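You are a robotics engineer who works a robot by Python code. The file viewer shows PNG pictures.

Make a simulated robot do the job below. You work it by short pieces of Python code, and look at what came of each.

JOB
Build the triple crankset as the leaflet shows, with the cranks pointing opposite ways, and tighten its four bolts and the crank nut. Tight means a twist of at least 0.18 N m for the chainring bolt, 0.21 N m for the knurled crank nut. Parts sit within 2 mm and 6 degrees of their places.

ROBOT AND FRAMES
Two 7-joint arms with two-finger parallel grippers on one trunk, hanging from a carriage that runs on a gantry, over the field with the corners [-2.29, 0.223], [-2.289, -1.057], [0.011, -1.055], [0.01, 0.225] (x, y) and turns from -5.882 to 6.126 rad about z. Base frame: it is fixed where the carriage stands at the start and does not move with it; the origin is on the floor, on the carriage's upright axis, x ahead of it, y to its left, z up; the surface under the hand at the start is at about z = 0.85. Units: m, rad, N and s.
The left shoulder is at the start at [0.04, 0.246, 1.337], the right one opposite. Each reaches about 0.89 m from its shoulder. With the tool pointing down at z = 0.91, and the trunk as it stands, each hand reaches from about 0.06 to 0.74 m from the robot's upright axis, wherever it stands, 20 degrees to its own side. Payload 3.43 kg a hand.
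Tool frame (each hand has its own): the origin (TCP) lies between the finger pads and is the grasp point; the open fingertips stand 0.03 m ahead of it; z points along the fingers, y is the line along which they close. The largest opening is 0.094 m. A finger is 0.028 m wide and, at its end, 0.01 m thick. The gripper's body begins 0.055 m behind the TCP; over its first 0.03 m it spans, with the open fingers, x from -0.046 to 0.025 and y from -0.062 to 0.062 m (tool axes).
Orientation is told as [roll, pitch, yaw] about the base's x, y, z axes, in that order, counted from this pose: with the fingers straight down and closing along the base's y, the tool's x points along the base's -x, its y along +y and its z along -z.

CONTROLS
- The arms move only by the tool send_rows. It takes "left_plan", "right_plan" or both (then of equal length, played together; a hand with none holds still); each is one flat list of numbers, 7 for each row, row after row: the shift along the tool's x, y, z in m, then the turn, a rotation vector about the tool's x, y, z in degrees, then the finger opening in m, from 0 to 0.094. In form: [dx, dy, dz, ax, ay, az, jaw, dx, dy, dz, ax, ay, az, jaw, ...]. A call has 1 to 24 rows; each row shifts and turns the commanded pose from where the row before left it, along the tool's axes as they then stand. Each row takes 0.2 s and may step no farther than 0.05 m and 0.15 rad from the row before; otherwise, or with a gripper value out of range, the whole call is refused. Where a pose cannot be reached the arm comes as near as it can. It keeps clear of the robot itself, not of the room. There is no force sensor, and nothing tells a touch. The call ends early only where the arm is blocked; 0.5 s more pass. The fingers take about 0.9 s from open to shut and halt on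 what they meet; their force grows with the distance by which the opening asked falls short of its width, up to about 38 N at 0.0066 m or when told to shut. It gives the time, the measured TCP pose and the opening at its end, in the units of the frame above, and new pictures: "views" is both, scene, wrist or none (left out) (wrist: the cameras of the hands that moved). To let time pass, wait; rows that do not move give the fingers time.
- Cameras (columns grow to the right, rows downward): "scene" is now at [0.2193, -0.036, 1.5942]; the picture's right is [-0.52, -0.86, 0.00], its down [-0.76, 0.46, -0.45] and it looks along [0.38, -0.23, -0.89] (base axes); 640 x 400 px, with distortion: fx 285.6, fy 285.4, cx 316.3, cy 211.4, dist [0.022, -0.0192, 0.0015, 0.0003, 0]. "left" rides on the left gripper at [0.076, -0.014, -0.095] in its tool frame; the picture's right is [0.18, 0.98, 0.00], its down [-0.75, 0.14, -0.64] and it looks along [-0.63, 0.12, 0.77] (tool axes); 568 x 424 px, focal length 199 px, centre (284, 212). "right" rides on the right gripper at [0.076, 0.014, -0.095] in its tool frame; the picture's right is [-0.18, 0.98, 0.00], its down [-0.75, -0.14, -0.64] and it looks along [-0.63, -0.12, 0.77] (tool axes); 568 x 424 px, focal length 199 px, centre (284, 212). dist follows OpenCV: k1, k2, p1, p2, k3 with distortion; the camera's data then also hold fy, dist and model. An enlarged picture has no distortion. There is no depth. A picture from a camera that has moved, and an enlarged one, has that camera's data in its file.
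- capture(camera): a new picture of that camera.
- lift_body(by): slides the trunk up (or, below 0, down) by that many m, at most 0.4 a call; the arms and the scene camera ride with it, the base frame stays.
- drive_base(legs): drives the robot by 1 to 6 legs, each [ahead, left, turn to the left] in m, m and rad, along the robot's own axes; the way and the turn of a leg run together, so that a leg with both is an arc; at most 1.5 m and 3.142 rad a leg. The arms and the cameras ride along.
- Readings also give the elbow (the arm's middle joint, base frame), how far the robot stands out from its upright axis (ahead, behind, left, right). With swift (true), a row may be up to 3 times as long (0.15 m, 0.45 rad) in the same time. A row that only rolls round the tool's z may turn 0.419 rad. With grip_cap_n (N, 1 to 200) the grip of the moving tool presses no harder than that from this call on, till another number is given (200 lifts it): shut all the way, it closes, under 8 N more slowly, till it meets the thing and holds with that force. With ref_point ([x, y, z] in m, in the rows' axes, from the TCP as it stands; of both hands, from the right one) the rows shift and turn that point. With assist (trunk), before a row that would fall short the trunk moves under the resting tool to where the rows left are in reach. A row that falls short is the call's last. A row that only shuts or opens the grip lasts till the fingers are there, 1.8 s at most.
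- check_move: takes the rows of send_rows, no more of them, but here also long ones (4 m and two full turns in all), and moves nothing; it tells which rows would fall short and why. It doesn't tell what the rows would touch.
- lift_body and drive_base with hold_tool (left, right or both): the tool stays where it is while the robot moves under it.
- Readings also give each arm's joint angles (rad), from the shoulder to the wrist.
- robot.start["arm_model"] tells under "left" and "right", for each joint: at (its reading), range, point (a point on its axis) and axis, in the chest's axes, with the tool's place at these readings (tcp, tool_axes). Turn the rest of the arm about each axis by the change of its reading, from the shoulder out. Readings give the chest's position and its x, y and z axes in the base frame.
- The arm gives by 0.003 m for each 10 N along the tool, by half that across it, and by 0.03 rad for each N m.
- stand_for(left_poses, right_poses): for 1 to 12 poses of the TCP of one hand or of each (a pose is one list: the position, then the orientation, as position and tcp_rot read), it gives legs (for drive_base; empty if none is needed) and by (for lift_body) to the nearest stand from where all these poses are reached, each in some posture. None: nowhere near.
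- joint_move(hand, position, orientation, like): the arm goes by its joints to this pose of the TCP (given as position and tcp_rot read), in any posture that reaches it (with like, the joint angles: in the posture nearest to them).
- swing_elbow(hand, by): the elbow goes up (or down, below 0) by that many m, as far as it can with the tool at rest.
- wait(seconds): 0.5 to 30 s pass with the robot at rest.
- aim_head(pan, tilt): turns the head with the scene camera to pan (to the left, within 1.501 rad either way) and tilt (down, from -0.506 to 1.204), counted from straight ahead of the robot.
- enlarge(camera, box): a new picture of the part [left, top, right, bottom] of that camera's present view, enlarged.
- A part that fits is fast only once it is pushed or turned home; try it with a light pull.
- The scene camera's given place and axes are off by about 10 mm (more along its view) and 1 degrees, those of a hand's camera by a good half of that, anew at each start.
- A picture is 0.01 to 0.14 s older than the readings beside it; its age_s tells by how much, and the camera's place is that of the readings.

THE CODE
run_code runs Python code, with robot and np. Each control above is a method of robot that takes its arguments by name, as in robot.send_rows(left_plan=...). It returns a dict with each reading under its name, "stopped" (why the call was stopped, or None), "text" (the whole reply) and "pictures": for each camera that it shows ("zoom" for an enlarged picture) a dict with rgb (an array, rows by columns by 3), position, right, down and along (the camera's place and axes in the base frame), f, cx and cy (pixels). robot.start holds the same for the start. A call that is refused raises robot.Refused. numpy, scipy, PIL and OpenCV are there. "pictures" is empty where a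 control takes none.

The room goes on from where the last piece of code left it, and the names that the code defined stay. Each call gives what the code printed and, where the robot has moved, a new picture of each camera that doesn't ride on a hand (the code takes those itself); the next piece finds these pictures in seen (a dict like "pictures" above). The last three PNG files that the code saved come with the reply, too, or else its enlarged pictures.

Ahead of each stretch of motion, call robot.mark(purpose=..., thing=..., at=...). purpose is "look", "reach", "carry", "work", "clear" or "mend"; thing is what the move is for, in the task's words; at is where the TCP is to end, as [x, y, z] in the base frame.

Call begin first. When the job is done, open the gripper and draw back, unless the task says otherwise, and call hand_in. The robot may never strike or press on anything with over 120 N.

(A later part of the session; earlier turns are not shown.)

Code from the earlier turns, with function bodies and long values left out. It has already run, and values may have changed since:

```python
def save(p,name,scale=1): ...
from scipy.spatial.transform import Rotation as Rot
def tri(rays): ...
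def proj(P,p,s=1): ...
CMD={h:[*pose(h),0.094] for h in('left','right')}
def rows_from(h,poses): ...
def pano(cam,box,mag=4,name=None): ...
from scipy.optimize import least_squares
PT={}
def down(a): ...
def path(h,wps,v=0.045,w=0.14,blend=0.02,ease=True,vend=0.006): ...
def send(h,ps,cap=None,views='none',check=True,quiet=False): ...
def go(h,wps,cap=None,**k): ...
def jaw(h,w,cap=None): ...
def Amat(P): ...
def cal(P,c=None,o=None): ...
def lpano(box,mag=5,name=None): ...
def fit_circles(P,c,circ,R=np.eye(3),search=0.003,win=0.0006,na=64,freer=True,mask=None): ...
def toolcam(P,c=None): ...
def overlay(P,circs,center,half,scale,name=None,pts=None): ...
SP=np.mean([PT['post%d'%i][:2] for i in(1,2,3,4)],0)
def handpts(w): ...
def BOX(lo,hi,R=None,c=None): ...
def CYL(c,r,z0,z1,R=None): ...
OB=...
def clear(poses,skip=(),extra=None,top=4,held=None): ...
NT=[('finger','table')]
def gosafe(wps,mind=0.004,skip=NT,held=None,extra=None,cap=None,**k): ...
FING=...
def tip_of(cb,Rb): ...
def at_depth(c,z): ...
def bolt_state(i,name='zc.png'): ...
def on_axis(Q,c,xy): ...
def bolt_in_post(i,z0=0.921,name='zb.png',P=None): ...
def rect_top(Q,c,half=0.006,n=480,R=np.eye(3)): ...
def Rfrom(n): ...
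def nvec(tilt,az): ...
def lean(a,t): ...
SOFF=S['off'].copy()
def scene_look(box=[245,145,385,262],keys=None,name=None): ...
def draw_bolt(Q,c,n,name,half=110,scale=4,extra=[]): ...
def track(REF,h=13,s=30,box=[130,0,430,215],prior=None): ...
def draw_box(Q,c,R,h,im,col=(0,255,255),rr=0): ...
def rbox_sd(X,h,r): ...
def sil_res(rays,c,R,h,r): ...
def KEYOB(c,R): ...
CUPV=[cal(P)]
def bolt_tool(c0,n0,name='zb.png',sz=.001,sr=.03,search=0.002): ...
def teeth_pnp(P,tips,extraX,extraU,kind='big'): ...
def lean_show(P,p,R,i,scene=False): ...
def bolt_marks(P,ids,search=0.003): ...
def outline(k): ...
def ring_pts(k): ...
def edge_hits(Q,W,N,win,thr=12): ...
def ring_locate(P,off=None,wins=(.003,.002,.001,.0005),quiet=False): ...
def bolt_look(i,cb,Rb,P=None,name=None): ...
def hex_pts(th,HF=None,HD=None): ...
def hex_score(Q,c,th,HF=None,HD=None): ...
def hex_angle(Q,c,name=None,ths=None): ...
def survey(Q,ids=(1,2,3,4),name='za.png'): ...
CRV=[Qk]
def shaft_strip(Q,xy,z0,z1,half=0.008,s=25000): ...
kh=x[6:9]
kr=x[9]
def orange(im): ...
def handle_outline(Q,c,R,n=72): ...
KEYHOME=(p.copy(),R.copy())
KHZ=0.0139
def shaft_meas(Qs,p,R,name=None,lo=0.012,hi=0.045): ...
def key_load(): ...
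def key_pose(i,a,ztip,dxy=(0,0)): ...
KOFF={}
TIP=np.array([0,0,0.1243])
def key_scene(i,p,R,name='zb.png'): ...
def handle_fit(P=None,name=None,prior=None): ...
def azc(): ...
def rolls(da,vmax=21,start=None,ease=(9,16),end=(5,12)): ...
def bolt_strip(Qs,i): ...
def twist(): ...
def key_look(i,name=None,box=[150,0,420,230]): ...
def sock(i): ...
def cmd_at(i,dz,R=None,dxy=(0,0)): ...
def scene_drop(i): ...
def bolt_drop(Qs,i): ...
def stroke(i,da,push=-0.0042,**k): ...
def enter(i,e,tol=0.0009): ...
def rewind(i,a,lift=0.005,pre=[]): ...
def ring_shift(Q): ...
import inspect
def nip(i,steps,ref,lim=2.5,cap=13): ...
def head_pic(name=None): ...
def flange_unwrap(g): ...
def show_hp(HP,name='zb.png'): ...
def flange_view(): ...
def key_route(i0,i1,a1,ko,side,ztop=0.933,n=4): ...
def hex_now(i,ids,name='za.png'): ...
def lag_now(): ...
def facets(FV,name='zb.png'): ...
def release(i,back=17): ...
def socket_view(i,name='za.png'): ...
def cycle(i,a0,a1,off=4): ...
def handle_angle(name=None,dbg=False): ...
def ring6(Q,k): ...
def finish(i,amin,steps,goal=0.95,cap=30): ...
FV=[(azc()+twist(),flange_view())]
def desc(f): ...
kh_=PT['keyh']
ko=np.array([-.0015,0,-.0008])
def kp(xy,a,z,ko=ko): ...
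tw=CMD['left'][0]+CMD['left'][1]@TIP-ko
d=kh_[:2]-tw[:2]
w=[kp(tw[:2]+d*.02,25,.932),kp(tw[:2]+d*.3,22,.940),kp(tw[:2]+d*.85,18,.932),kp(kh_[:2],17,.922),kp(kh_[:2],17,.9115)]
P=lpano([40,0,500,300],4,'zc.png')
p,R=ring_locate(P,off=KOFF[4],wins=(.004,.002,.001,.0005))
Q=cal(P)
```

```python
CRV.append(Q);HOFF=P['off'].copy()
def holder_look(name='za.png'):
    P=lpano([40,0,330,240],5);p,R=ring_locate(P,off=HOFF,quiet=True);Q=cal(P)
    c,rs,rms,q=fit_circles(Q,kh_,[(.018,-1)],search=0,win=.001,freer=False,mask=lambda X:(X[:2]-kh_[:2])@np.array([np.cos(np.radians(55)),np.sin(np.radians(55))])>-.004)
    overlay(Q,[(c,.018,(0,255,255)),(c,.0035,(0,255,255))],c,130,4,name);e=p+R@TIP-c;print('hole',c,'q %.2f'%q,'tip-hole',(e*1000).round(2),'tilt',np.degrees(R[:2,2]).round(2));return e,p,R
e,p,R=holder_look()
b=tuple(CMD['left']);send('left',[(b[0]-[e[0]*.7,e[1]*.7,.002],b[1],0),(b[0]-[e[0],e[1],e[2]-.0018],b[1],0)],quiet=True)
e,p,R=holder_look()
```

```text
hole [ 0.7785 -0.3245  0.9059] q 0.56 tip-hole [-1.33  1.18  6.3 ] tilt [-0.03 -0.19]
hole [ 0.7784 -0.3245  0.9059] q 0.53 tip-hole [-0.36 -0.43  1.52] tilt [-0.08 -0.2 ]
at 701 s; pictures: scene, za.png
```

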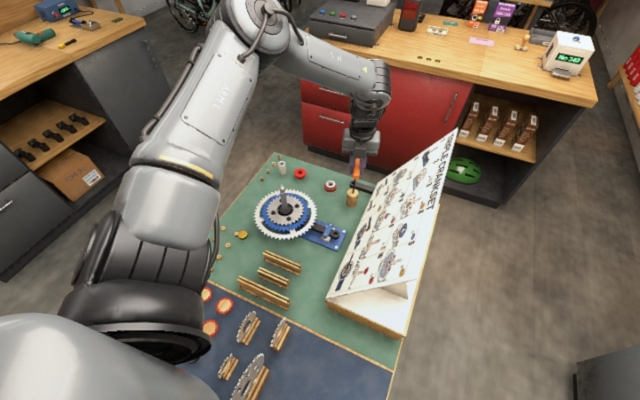

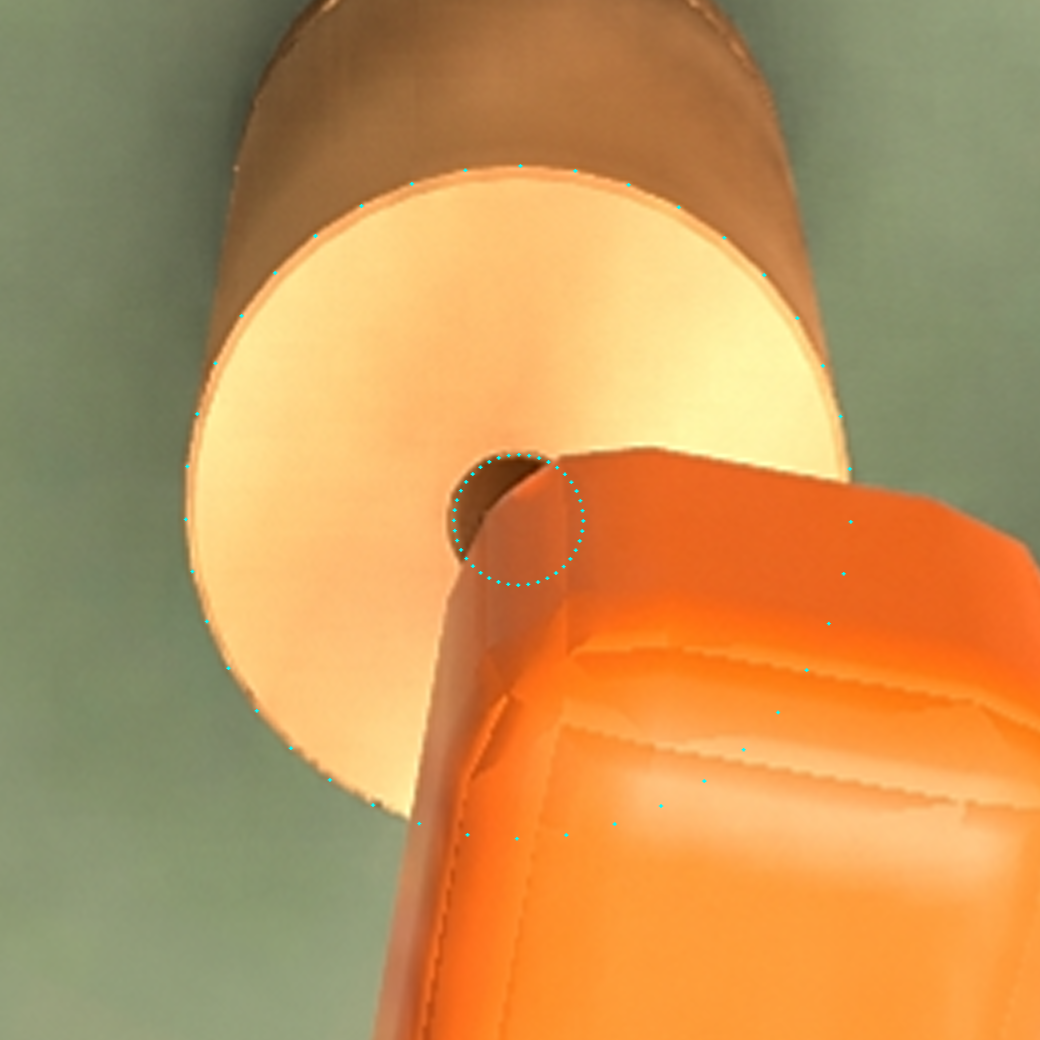

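```python
b=tuple(CMD['left']);send('left',[(b[0]+[.0002,.0002,-z],b[1],0) for z in(.002,.0045,.007)],quiet=True)
e,p,R=holder_look()
assert e[2]<-.004
dz=p[2]-0.9828;b=tuple(CMD['left']);go('left',[(b[0]-[0,0,dz],b[1],0)],v=.016,vend=.002)
P=lpano([40,0,400,260],4,'zc.png');p,R=ring_locate(P,off=HOFF);x=handle_fit()
```

```text
hole [ 0.7784 -0.3245  0.9059] q 0.58 tip-hole [ 0.69 -0.38 -5.28] tilt [-0.07 -0.16]
left t 703.4 pos [ 0.7801 -0.3245  0.9833] rpy deg [   0.1   -0.2 -162.9] w 0.017 | err mm [1.6 1.6 2. ] deg [-0.11  0.15  0.11] q [-0.92, 2.053, 0.096, 1.304, -0.759, 0.489, -0.103] stop None
  true tcp [ 0.7784 -0.3245  0.9833] - cmd mm [-0.07  1.6   1.97] deg [-0.19  0.07  0.11] edges 283/289
  handle in hand mm [-0.19 -0.45 -0.07] deg [ 0.31 -0.28  0.76] n 27
at 703 s; pictures: scene, za.png, zc.png
```

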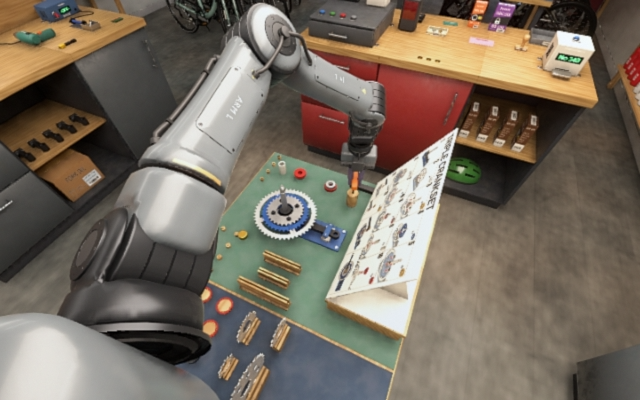

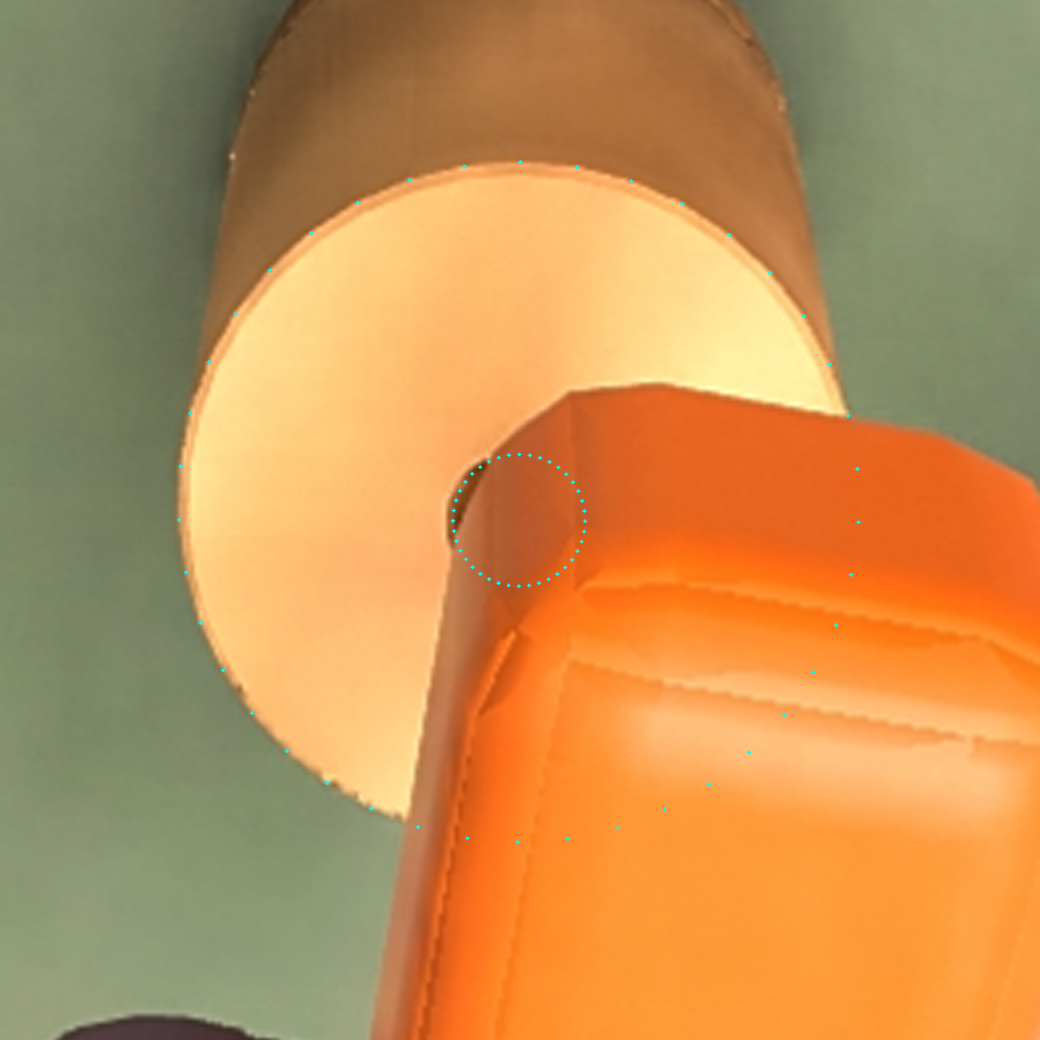

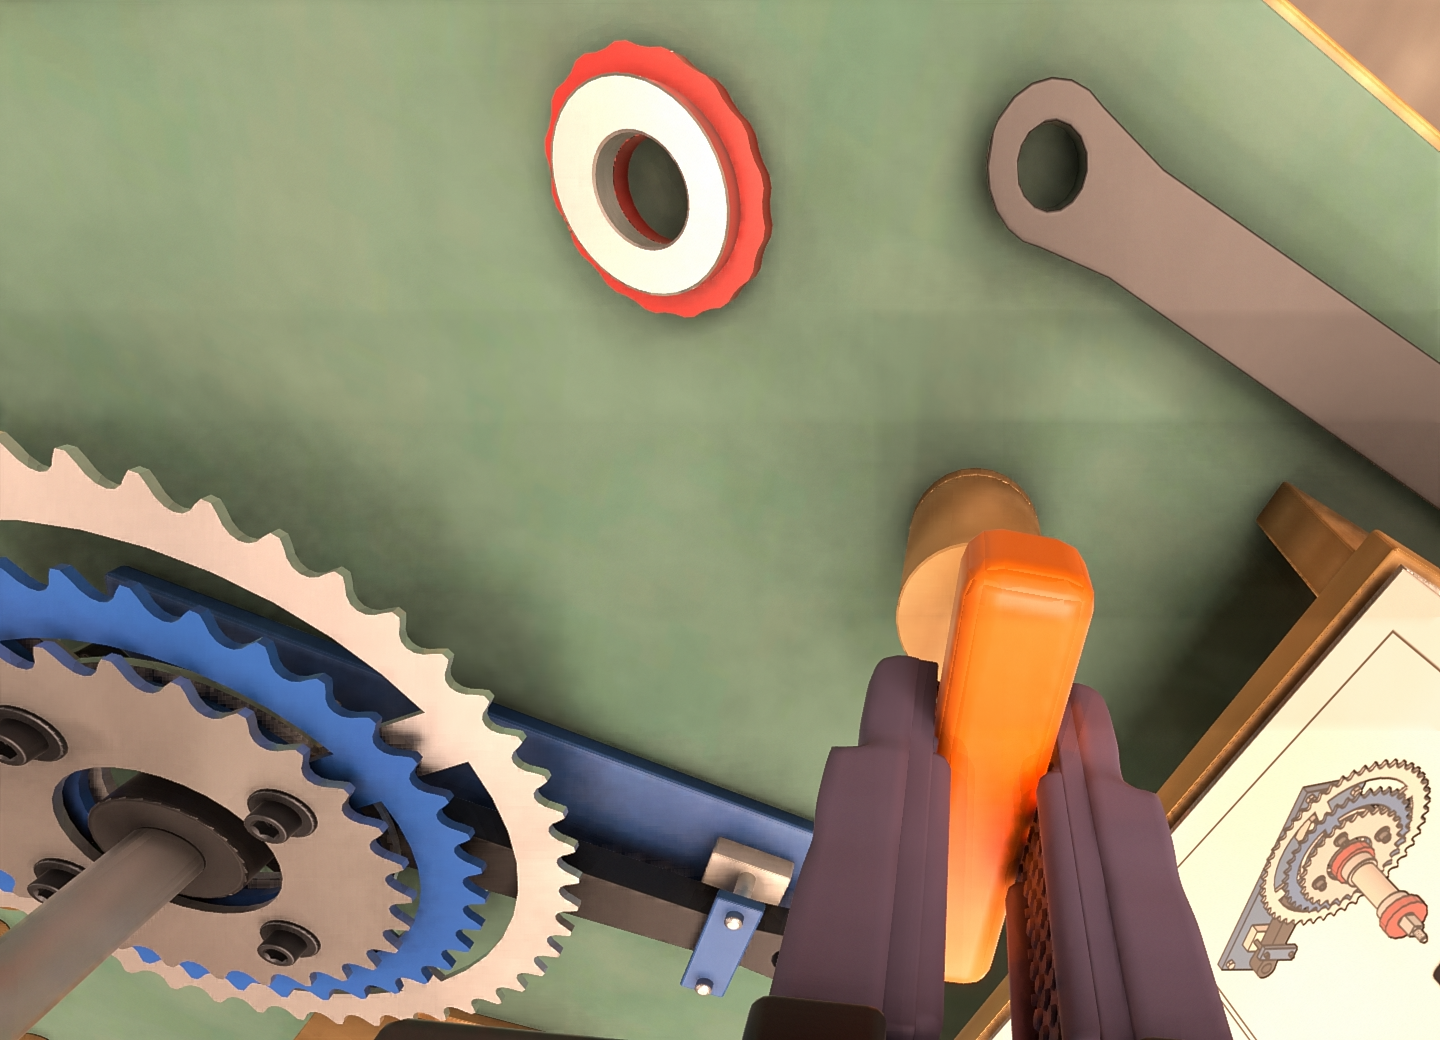

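```python
P=lpano([40,0,400,260],5);p,R=ring_locate(P,off=HOFF);Q=cal(P);CUPV.append(Q)
c,rs,rms,q=fit_circles(Q,PT['cupA'],[(.0162,-1),(.0089,1)],search=.002);print(c,rs,q)
overlay(Q,[(c,rs[0],(0,255,255)),(c,rs[1],(0,255,255)),(c-[0,0,.012],.0087,(0,255,0)),(c-[0,0,.012],.0165,(0,255,0)),(c-[0,0,.012],.0222,(0,255,0)),(c-[0,0,.0203],.0087,(255,255,0)),(c-[0,0,.0203],.0222,(255,255,0))],c,200,3,'za.png')
S=pano('scene',[245,150,365,245],6);Qs=ring_locate(S,off=SOFF,wins=(.002,.001,.0007))
overlay(Qs,[(c,rs[0],(0,255,255)),(c,rs[1],(0,255,255)),(c-[0,0,.012],.0165,(0,255,0)),(c-[0,0,.012],.0222,(0,255,0)),(c-[0,0,.0203],.0222,(255,255,0))],c,55,9,'zb.png')
print(FING[FING[:,2]>.026].min(0),FING[FING[:,2]>.026].max(0))
```

```text
true tcp [ 0.7784 -0.3245  0.9834] - cmd mm [-0.01  1.63  2.02] deg [-0.19  0.07  0.12] edges 272/288
[ 0.814  -0.232   0.8713] [0.0164 0.0092] 0.9609375
  scene off [ 1.2  1.1 -1.8  1.1 -0.5  0.7] edges 509
[-0.014   0.      0.0271] [0.014  0.0115 0.03  ]
at 703 s; pictures: za.png, zb.png
```

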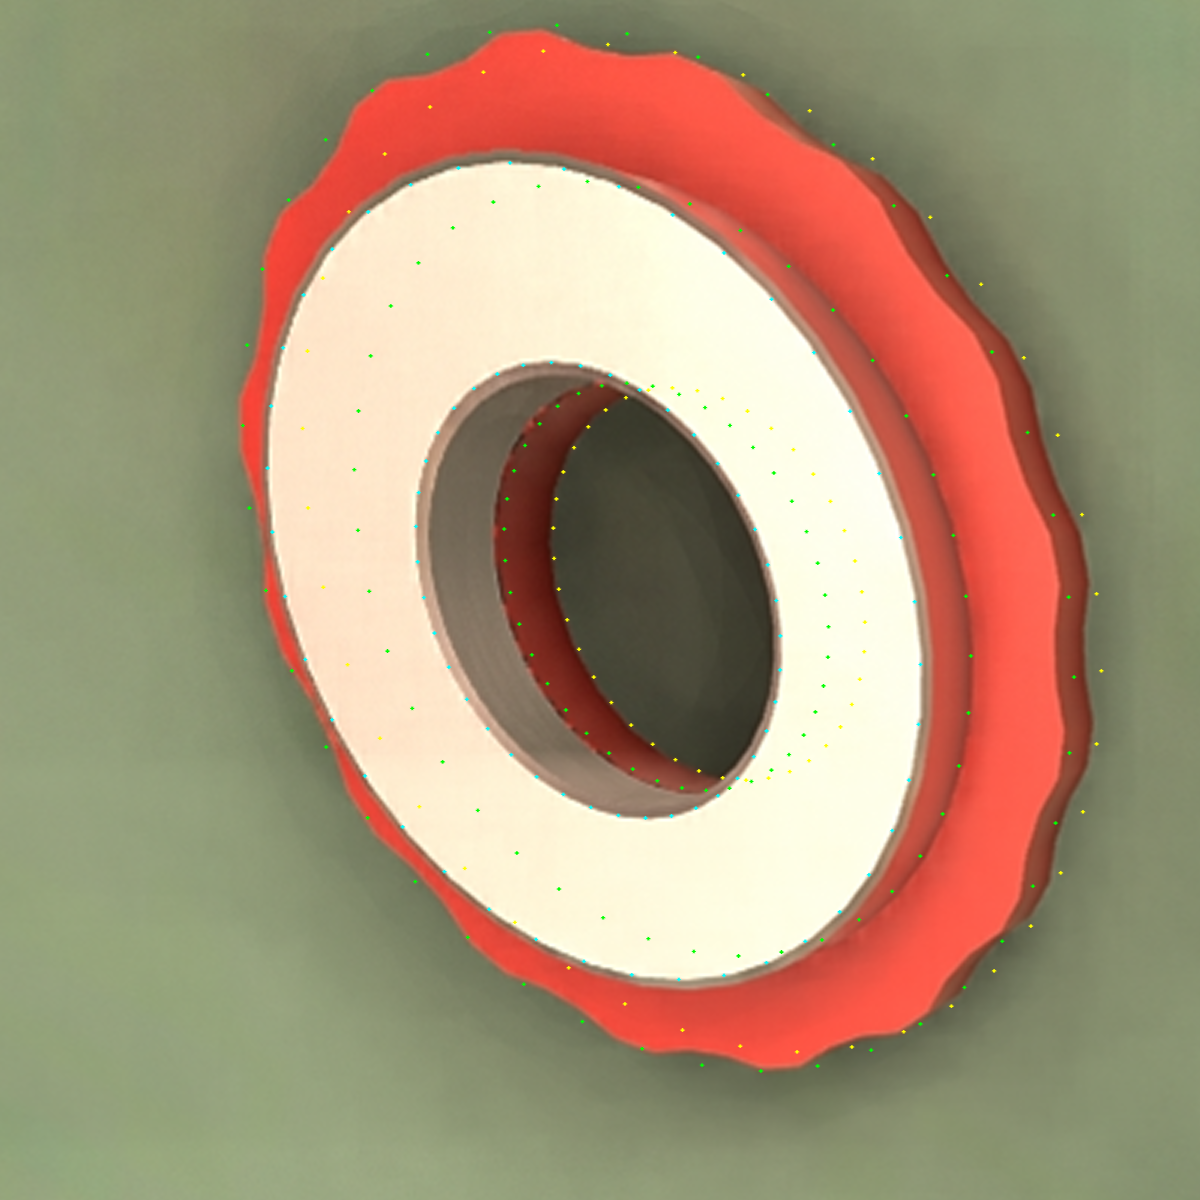

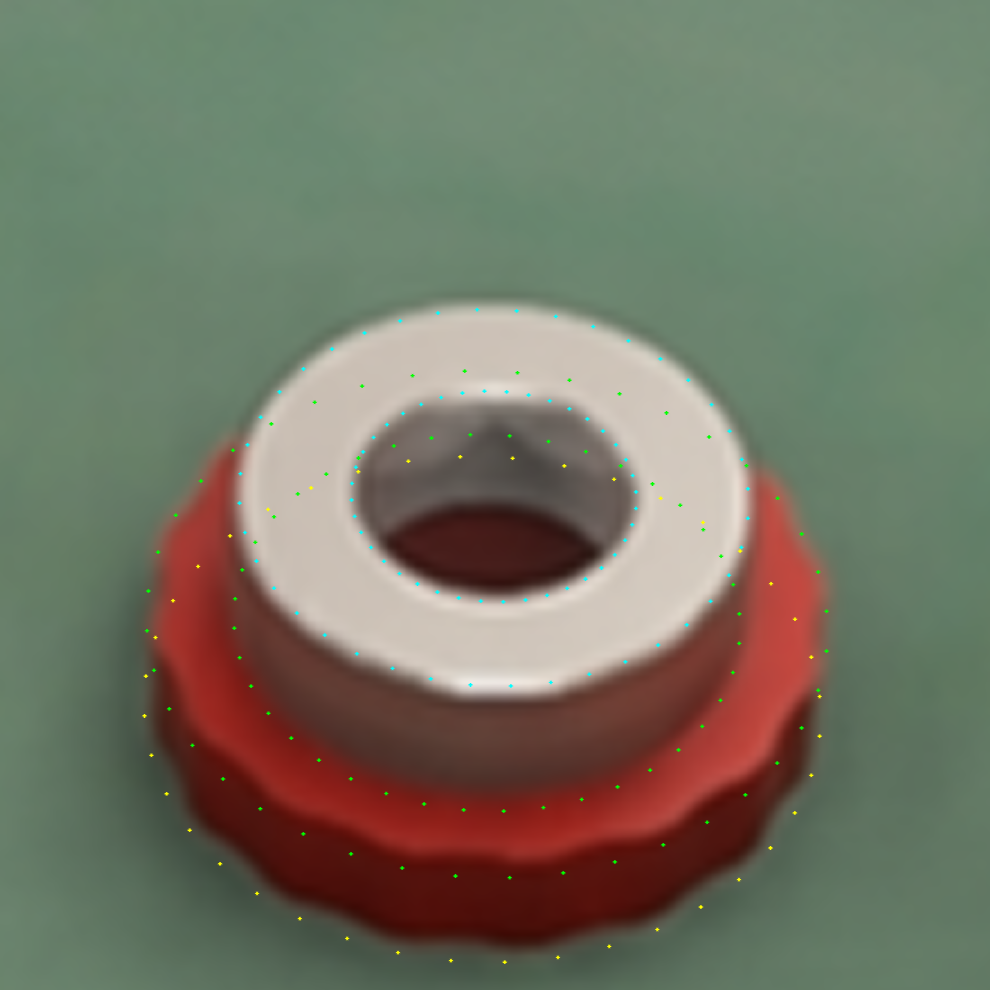

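```python
PT['cupA']=c.copy()
kc=p+R@np.array([0,0,KHZ]);OB['key']=KEYOB(kc,R)
def CUPOB(c,up=True):
    z0=c[2]-.02
    return lambda X:np.minimum(CYL(c,.0222,*( (z0,z0+.01) if up else (z0+.01,z0+.02)))(X),CYL(c,.017,z0,z0+.02)(X))
OB['cupA']=CUPOB(PT['cupA']);OB['cupB']=CUPOB(PT['cupB'],False)
for j in(1,2,3,4): OB['b%d'%j]=CYL(PT['post%d'%j],.0078,.909,.9172)
GL=np.array([-.0075,0,.03])
def lpose(c,a,w,t=-30,G=GL): R=lean(a,t);return (np.array(c,float)-R@G,R,w)
A=10;g=np.r_[PT['cupA'][:2],.8652]
for nm,q in(('grasp',lpose(g,A,.048)),('seat',lpose(np.r_[SP,.911+.0142],A,.034)),('seat open',lpose(np.r_[SP,.911+.0142],A,.046)),('top',lpose(np.r_[SP,1.05],A,.034))):
    print(nm,q[0]);clear([q],top=5)
b=tuple(CMD['left'])
w=[(b[0]+[0,0,.004],b[1],.036),(b[0]+[0,0,.045],b[1],.04),lpose(g+[0,-.02,.115],A+3,.048,t=-14),lpose(g+[0,0,.06],A,.048),lpose(g+[0,0,.022],A,.048)]
ps=path('left',w);clear(ps[2:],top=5);print(len(ps))
rest=[lpose(g,A,.048),lpose(g+[0,0,.1],A,0),lpose(np.r_[SP,1.06],A,0),lpose(np.r_[SP,.925],A,0)]
print(robot.check_move(left_plan=rows_from('left',w+rest))['text'])
```

```text
grasp [ 0.8056 -0.2335  0.8949]
  clearance mm: finger/cupA 2.5@0, finger/table 11.0@0, body/key 23.9@0, finger/crankL 27.2@0, finger/holder 31.2@0
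seat [ 0.6153 -0.1616  0.9549]
  clearance mm: finger/spindle 8.5@0, body/spindle 9.4@0, finger/b2 9.7@0, body/thread 10.5@0, finger/hub 11.0@0
seat open [ 0.6153 -0.1616  0.9549]
  clearance mm: body/spindle 9.4@0, finger/b2 9.6@0, body/thread 10.5@0, finger/hub 12.3@0, finger/smallseat 12.5@0
top [ 0.6153 -0.1616  1.0797]
  clearance mm: finger/thread 28.8@0, finger/spindle 37.9@0, bump/thread 107.7@0, body/thread 109.7@0, bump/spindle 115.4@0
  clearance mm: finger/key 7.2@0, finger/cupA 14.7@6, body/key 23.9@6, finger/table 33.0@6, finger/holder 36.4@6
9
every row is in reach
at 703 s; pictures: scene
```

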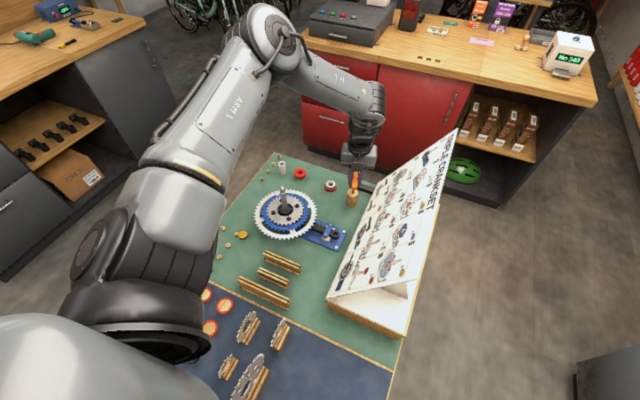

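```python
robot.mark(purpose='clear',thing='hex key',at=[float(v) for v in b[0]+[0,0,.045]])
send('left',[(b[0],b[1],.034)],quiet=True,check=False)
w=[(b[0]+[0,0,.05],b[1],.04),lpose(g+[0,-.025,.13],A+3,.048,t=-12),lpose(g+[0,0,.065],A,.048),lpose(g+[0,0,.022],A,.048)]
robot.mark(purpose='reach',thing='bearing cup',at=[float(v) for v in lpose(g,A,0)[0]])
gosafe(w,blend=.018)
P=lpano([120,40,480,330],4,'zc.png');p,R=ring_locate(P,off=HOFF,wins=(.004,.002,.001,.0005));Q=cal(P)
c,rs,rms,q=fit_circles(Q,PT['cupA'],[(.0164,-1),(.0092,1)],search=.004);print(c,rs,q)
overlay(Q,[(c,rs[0],(0,255,255)),(c,rs[1],(0,255,255)),(c-[0,0,.010],.0222,(0,255,0))],c,200,2.5,'za.png')
```

```text
clearance mm: finger/key 7.0@0, finger/cupA 14.7@19, body/key 23.9@19, finger/holder 36.4@19
left t 706.7 pos [ 0.8089 -0.2328  0.9198] rpy deg [  -0.2   30.1 -170.1] w 0.0474 | err mm [3.3 0.7 2.9] deg [ 0.17 -0.11  0.03] q [-0.646, 1.721, -0.143, 1.503, -0.583, -0.319, -0.403] stop None
  true tcp [ 0.8078 -0.2338  0.9189] - cmd mm [ 2.17 -0.36  2.  ] deg [ 0.14 -0.17  0.01] edges 4/4
[ 0.8153 -0.2329  0.8713] [0.0165 0.0092] 1.0
at 707 s; pictures: scene, zc.png, za.png
```

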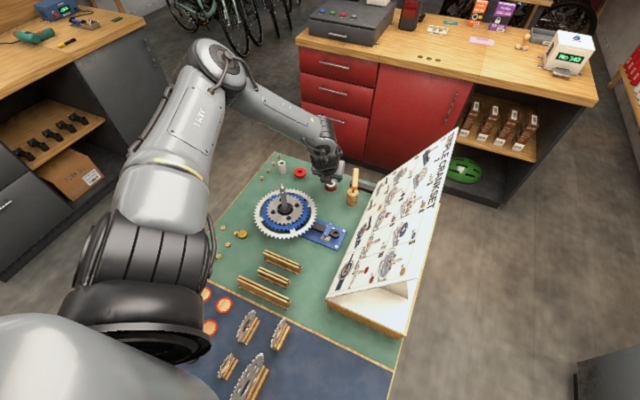

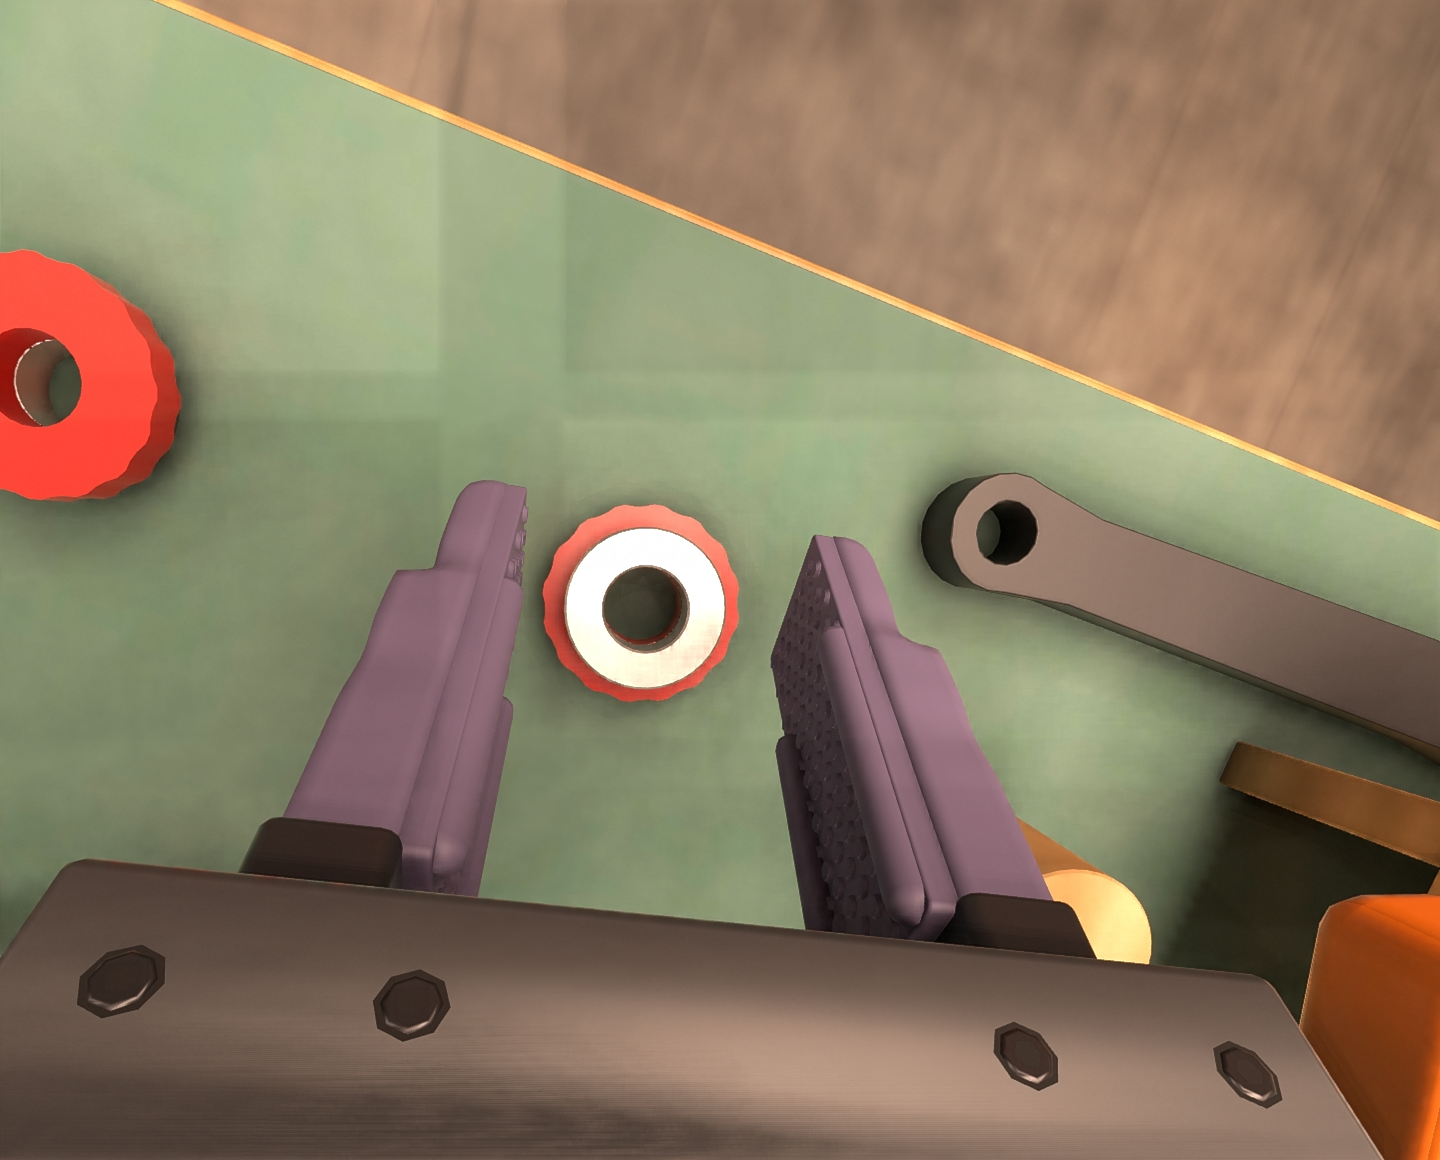

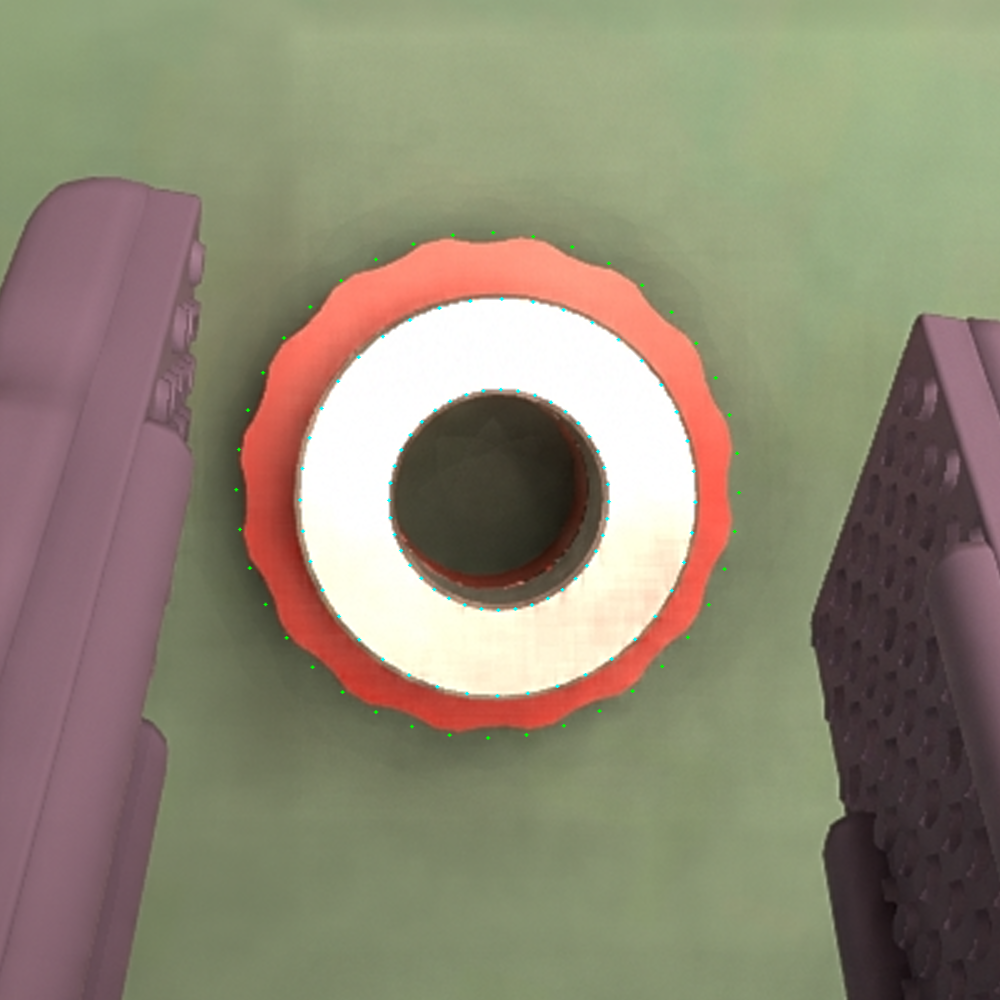

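```python
print(PT['cupB'],[k for k in PT])
V=[CUPV[-1],CRV[-1],CRV[0]]
res={}
for k,c0,circ in(('cupA',PT['cupA'],[(.0164,-1),(.0092,1)]),('pedal',np.array([.8548,-.3028,.867]),[(.0065,0)]),('cupB',PT['cupB'],[(.0088,1)])):
    rays=[]
    for Qv in V+CUPV[:2]:
        uv=proj(Qv,c0)
        if not(30<uv[0]<Qv['rgb'].shape[1]-30 and 30<uv[1]<Qv['rgb'].shape[0]-30): continue
        c1,rs,rms,q=fit_circles(Qv,c0,circ,search=.002);print(k,c1,(rs*1000).round(3),'q %.2f'%q,Qv['position'].round(3))
        if q>.6: d=c1-Qv['position'];rays.append((Qv['position'],d/np.linalg.norm(d)))
    if len(rays)>1: print('  tri',tri(rays))
P=lpano([60,90,420,260],5);P['off']=HOFF.copy();Q=cal(P)
for k,c0,circ in(('cupA',PT['cupA'],[(.0164,-1),(.0092,1)]),('pedal',np.array([.8548,-.3028,.867]),[(.0065,0)]),('cupB',PT['cupB'],[(.0088,1)])):
    c1,rs,rms,q=fit_circles(Q,c0,circ,search=.003);print('now',k,c1,(rs*1000).round(3),'q %.2f'%q)
print(Q['position'])
```

```text
[ 0.8189 -0.1104  0.8713] ['pA1', 'pA2', 'pA3', 'pA4', 'pB1', 'pB2', 'pB3', 'pB4', 'nut', 'post1', 'post2', 'post3', 'post4', 'spin', 'pb1', 'pb2', 'pb3', 'pb4', 'hole', 'cl1', 'cl2', 'cupA', 'cupB', 'crhole', 'keyh', 'bolt1', 'bolt2', 'bolt3', 'bolt4', 't1', 't2', 't3', 't4', 'sleeve_42', 'sleeve', 'sp_h_43', 'sp_e_44', 'sp_a_45', 'sp_b_46', 'sp_d_47', 'sp_e_47', 'sp_c_47', 'sp_h_47', 'sp_f_47', 'sp_b_47', 'sp_a_47', 'sp_g_47']
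cupA [ 0.814  -0.232   0.8713] [16.451  9.212] q 0.97 [ 0.847 -0.288  1.075]
cupA [ 0.814  -0.232   0.8713] [16.477  9.149] q 1.00 [ 0.846 -0.286  1.128]
cupA [ 0.8142 -0.2324  0.8713] [16.507  9.148] q 0.88 [ 0.855 -0.311  1.11 ]
cupA [ 0.814  -0.2323  0.8713] [16.467  9.165] q 1.00 [ 0.71  -0.179  0.964]
cupA [ 0.8142 -0.2325  0.8713] [16.529  9.179] q 0.98 [ 0.849 -0.138  1.004]
  tri (array([ 0.8141, -0.2322,  0.8715]), [0.0002, 0.0002, 0.0002, 0.0002, 0.0002])
pedal [ 0.8545 -0.3022  0.867 ] [6.998] q 1.00 [ 0.847 -0.288  1.075]
pedal [ 0.8546 -0.3023  0.867 ] [6.99] q 1.00 [ 0.846 -0.286  1.128]
pedal [ 0.8548 -0.3028  0.867 ] [6.97] q 1.00 [ 0.855 -0.311  1.11 ]
pedal [ 0.8549 -0.3029  0.867 ] [6.752] q 0.94 [ 0.71  -0.179  0.964]
pedal [ 0.8548 -0.303   0.867 ] [6.795] q 0.98 [ 0.849 -0.138  1.004]
  tri (array([ 0.8546, -0.3025,  0.8673]), [0.0003, 0.0002, 0.0003, 0.0002, 0.0002])
cupB [ 0.8189 -0.1104  0.8713] [8.643] q 1.00 [ 0.855 -0.311  1.11 ]
cupB [ 0.8188 -0.1104  0.8713] [8.711] q 1.00 [ 0.849 -0.138  1.004]
  tri (array([ 0.8188, -0.1104,  0.8713]), [0.0, 0.0])
now cupA [ 0.8145 -0.2312  0.8713] [16.575  9.263] q 1.00
now pedal [ 0.8552 -0.3018  0.867 ] [6.97] q 1.00
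now cupB [ 0.8193 -0.1084  0.8713] [8.751] q 1.00
[ 0.8241 -0.2141  1.0375]
at 707 s; pictures: 5643_zoom.png, 5644_zoom.png, 5645_zoom.png
```

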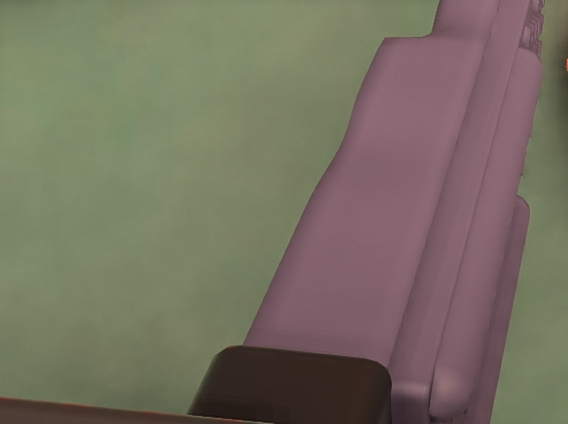

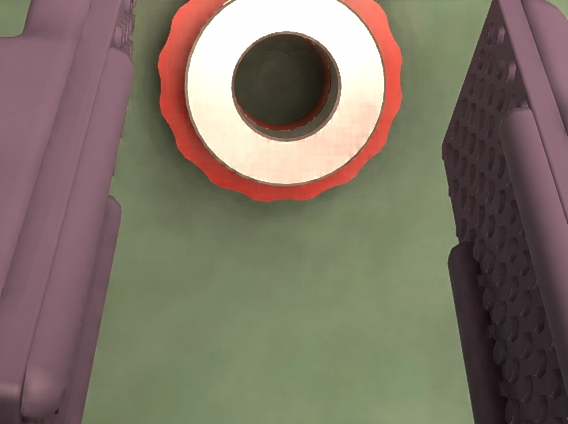

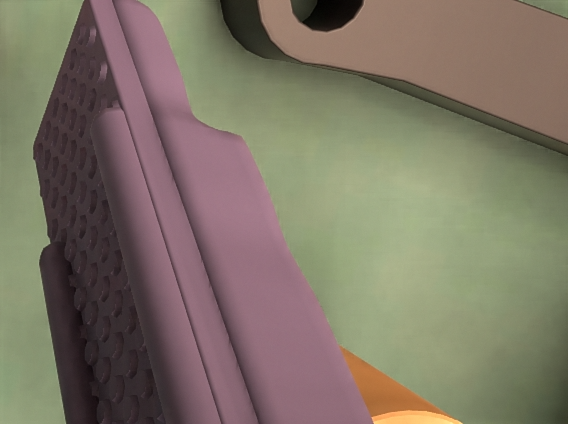

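```python
LM={'cupA':(np.array([.8141,-.2322,.8713]),[(.01647,-1),(.00917,1)]),'pedal':(np.array([.8546,-.3025,.8671]),[(.007,0)]),'cupB':(np.array([.8188,-.1104,.8713]),[(.0087,1)])}
def lm_locate(P,off,names,search=.003):
    P['off']=np.array(off);Q=cal(P);X=[];uv=[];th=np.linspace(0,2*np.pi,8,endpoint=False);U=np.stack([np.cos(th),np.sin(th),0*th],1)
    for k in names:
        c0,circ=LM[k];u=proj(Q,c0)
        if not(30<u[0]<Q['rgb'].shape[1]-30 and 30<u[1]<Q['rgb'].shape[0]-30): continue
        c1,rs,rms,q=fit_circles(Q,c0,circ,search=search)
        if q>.6: X+=[c0+circ[0][0]*U];uv+=[proj(Q,c1+rs[0]*U)]
        else: print('  poor',k,q)
    X=np.vstack(X);uv=np.vstack(uv)
    s=least_squares(lambda o:np.r_[(proj(cal(P,None,o),X)-uv).ravel()/1.5,(o-off)/np.repeat([.002,.002],3)],np.array(off),x_scale=.001);P['off']=s.x;Q=cal(P)
    T=toolcam(P);R=Amat(Q)@Amat(T).T;p=Q['position']-R@T['position'];c=CMD['left']
    print('  true tcp',p,'- cmd mm',((p-c[0])*1000).round(2),'deg',np.degrees(Rot.from_matrix(R@c[1].T).as_rotvec()).round(2),'n',len(X)//8);return p,R
p,R=lm_locate(P,HOFF,LM);TOFF=P['off'].copy();g=np.r_[LM['cupA'][0][:2],.8652]
e=p+R@GL-g;print(e*1000)
b=tuple(CMD['left']);go('left',[(b[0]-e,b[1],.046)],v=.012,vend=.002)
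P=lpano([60,90,420,260],5,'zc.png');p,R=lm_locate(P,TOFF,LM);e=p+R@GL-g;print(e*1000)
```

```text
true tcp [ 0.8066 -0.2331  0.919 ] - cmd mm [0.95 0.39 2.04] deg [ 0.06 -0.16  0.02] n 3
[ 0.9094  0.6469 24.0664]
left t 708.2 pos [ 0.8072 -0.2345  0.8952] rpy deg [  -0.1   30.1 -169.9] w 0.0462 | err mm [ 2.5 -0.4  2.3] deg [ 0.07 -0.13  0.09] q [-0.967, 1.749, 0.091, 1.463, -0.513, -0.311, -0.365] stop None
  true tcp [ 0.8059 -0.2342  0.8946] - cmd mm [ 1.23 -0.11  1.74] deg [-0.08 -0.17  0.06] n 3
[ 0.2924 -0.563  -0.2992]
at 708 s; pictures: scene, zc.png
```

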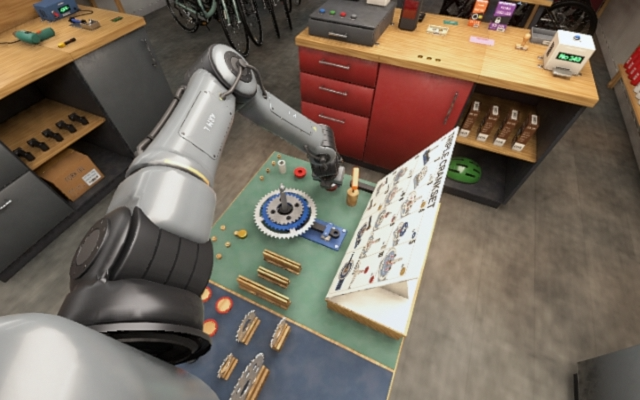

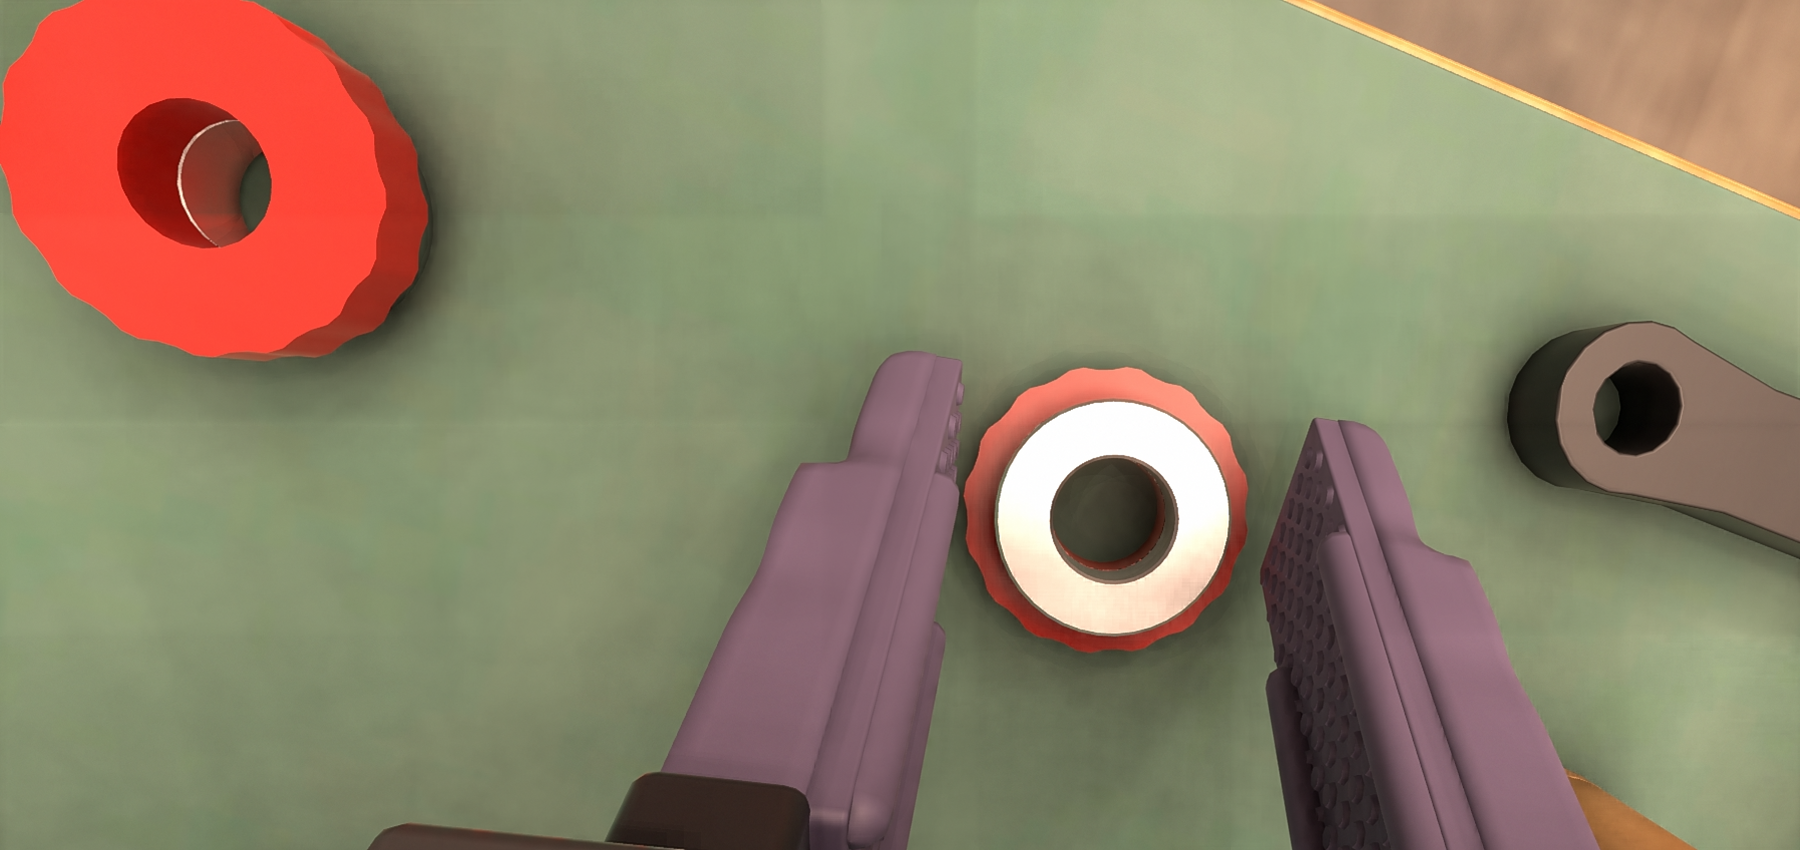

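```python
jaw('left',0,cap=20)
P=lpano([60,90,420,260],5,'zc.png');p,R=lm_locate(P,TOFF,['pedal','cupB']);Q=cal(P)
c,rs,rms,q=fit_circles(Q,LM['cupA'][0],LM['cupA'][1],search=.002);print(c,rs,q)
CH=R.T@(c-p);NH=R.T@np.array([0,0,1.]);print(CH,NH)
def inhand(circ,c0=None,name='za.png',extra=[],box=[225,135,345,255],search=.0015):
    G=lpano(box,6);T=toolcam(G);Rr=Rfrom(NH);c,rs,rms,q=fit_circles(T,CH if c0 is None else c0,circ,R=Rr,search=search)
    overlay(T,[(c,r_,(0,255,255),Rr) for r_ in rs]+[(c-NH*h,r_,(0,255,0),Rr) for h,r_ in extra],c,230,2.2,name);print('  in hand',(c*1000).round(2),'moved',((c-CH)*1000).round(2),'r',(rs*1000).round(2),'q %.2f'%q);return c,T
c,T=inhand(LM['cupA'][1],extra=[(.02,.0087),(.01,.0218)])
```

```text
left t 709.2 pos [ 0.8071 -0.2346  0.8951] rpy deg [  -0.1   30.1 -169.9] w 0.0331 | err mm [ 2.4 -0.5  2.2] deg [ 0.07 -0.13  0.09] q [-0.967, 1.749, 0.091, 1.463, -0.513, -0.311, -0.363] stop None
  true tcp [ 0.8058 -0.2344  0.8945] - cmd mm [ 1.12 -0.27  1.61] deg [-0.07 -0.16  0.06] n 2
[ 0.8142 -0.2327  0.8713] [0.0165 0.0092] 0.9375
[-0.0043 -0.0002  0.0243] [ 0.5021  0.0016 -0.8648]
  in hand [-4.29 -0.22 24.3 ] moved [-0.01  0.01 -0.01] r [16.47  9.22] q 0.94
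at 709 s; pictures: scene, zc.png, za.png
```

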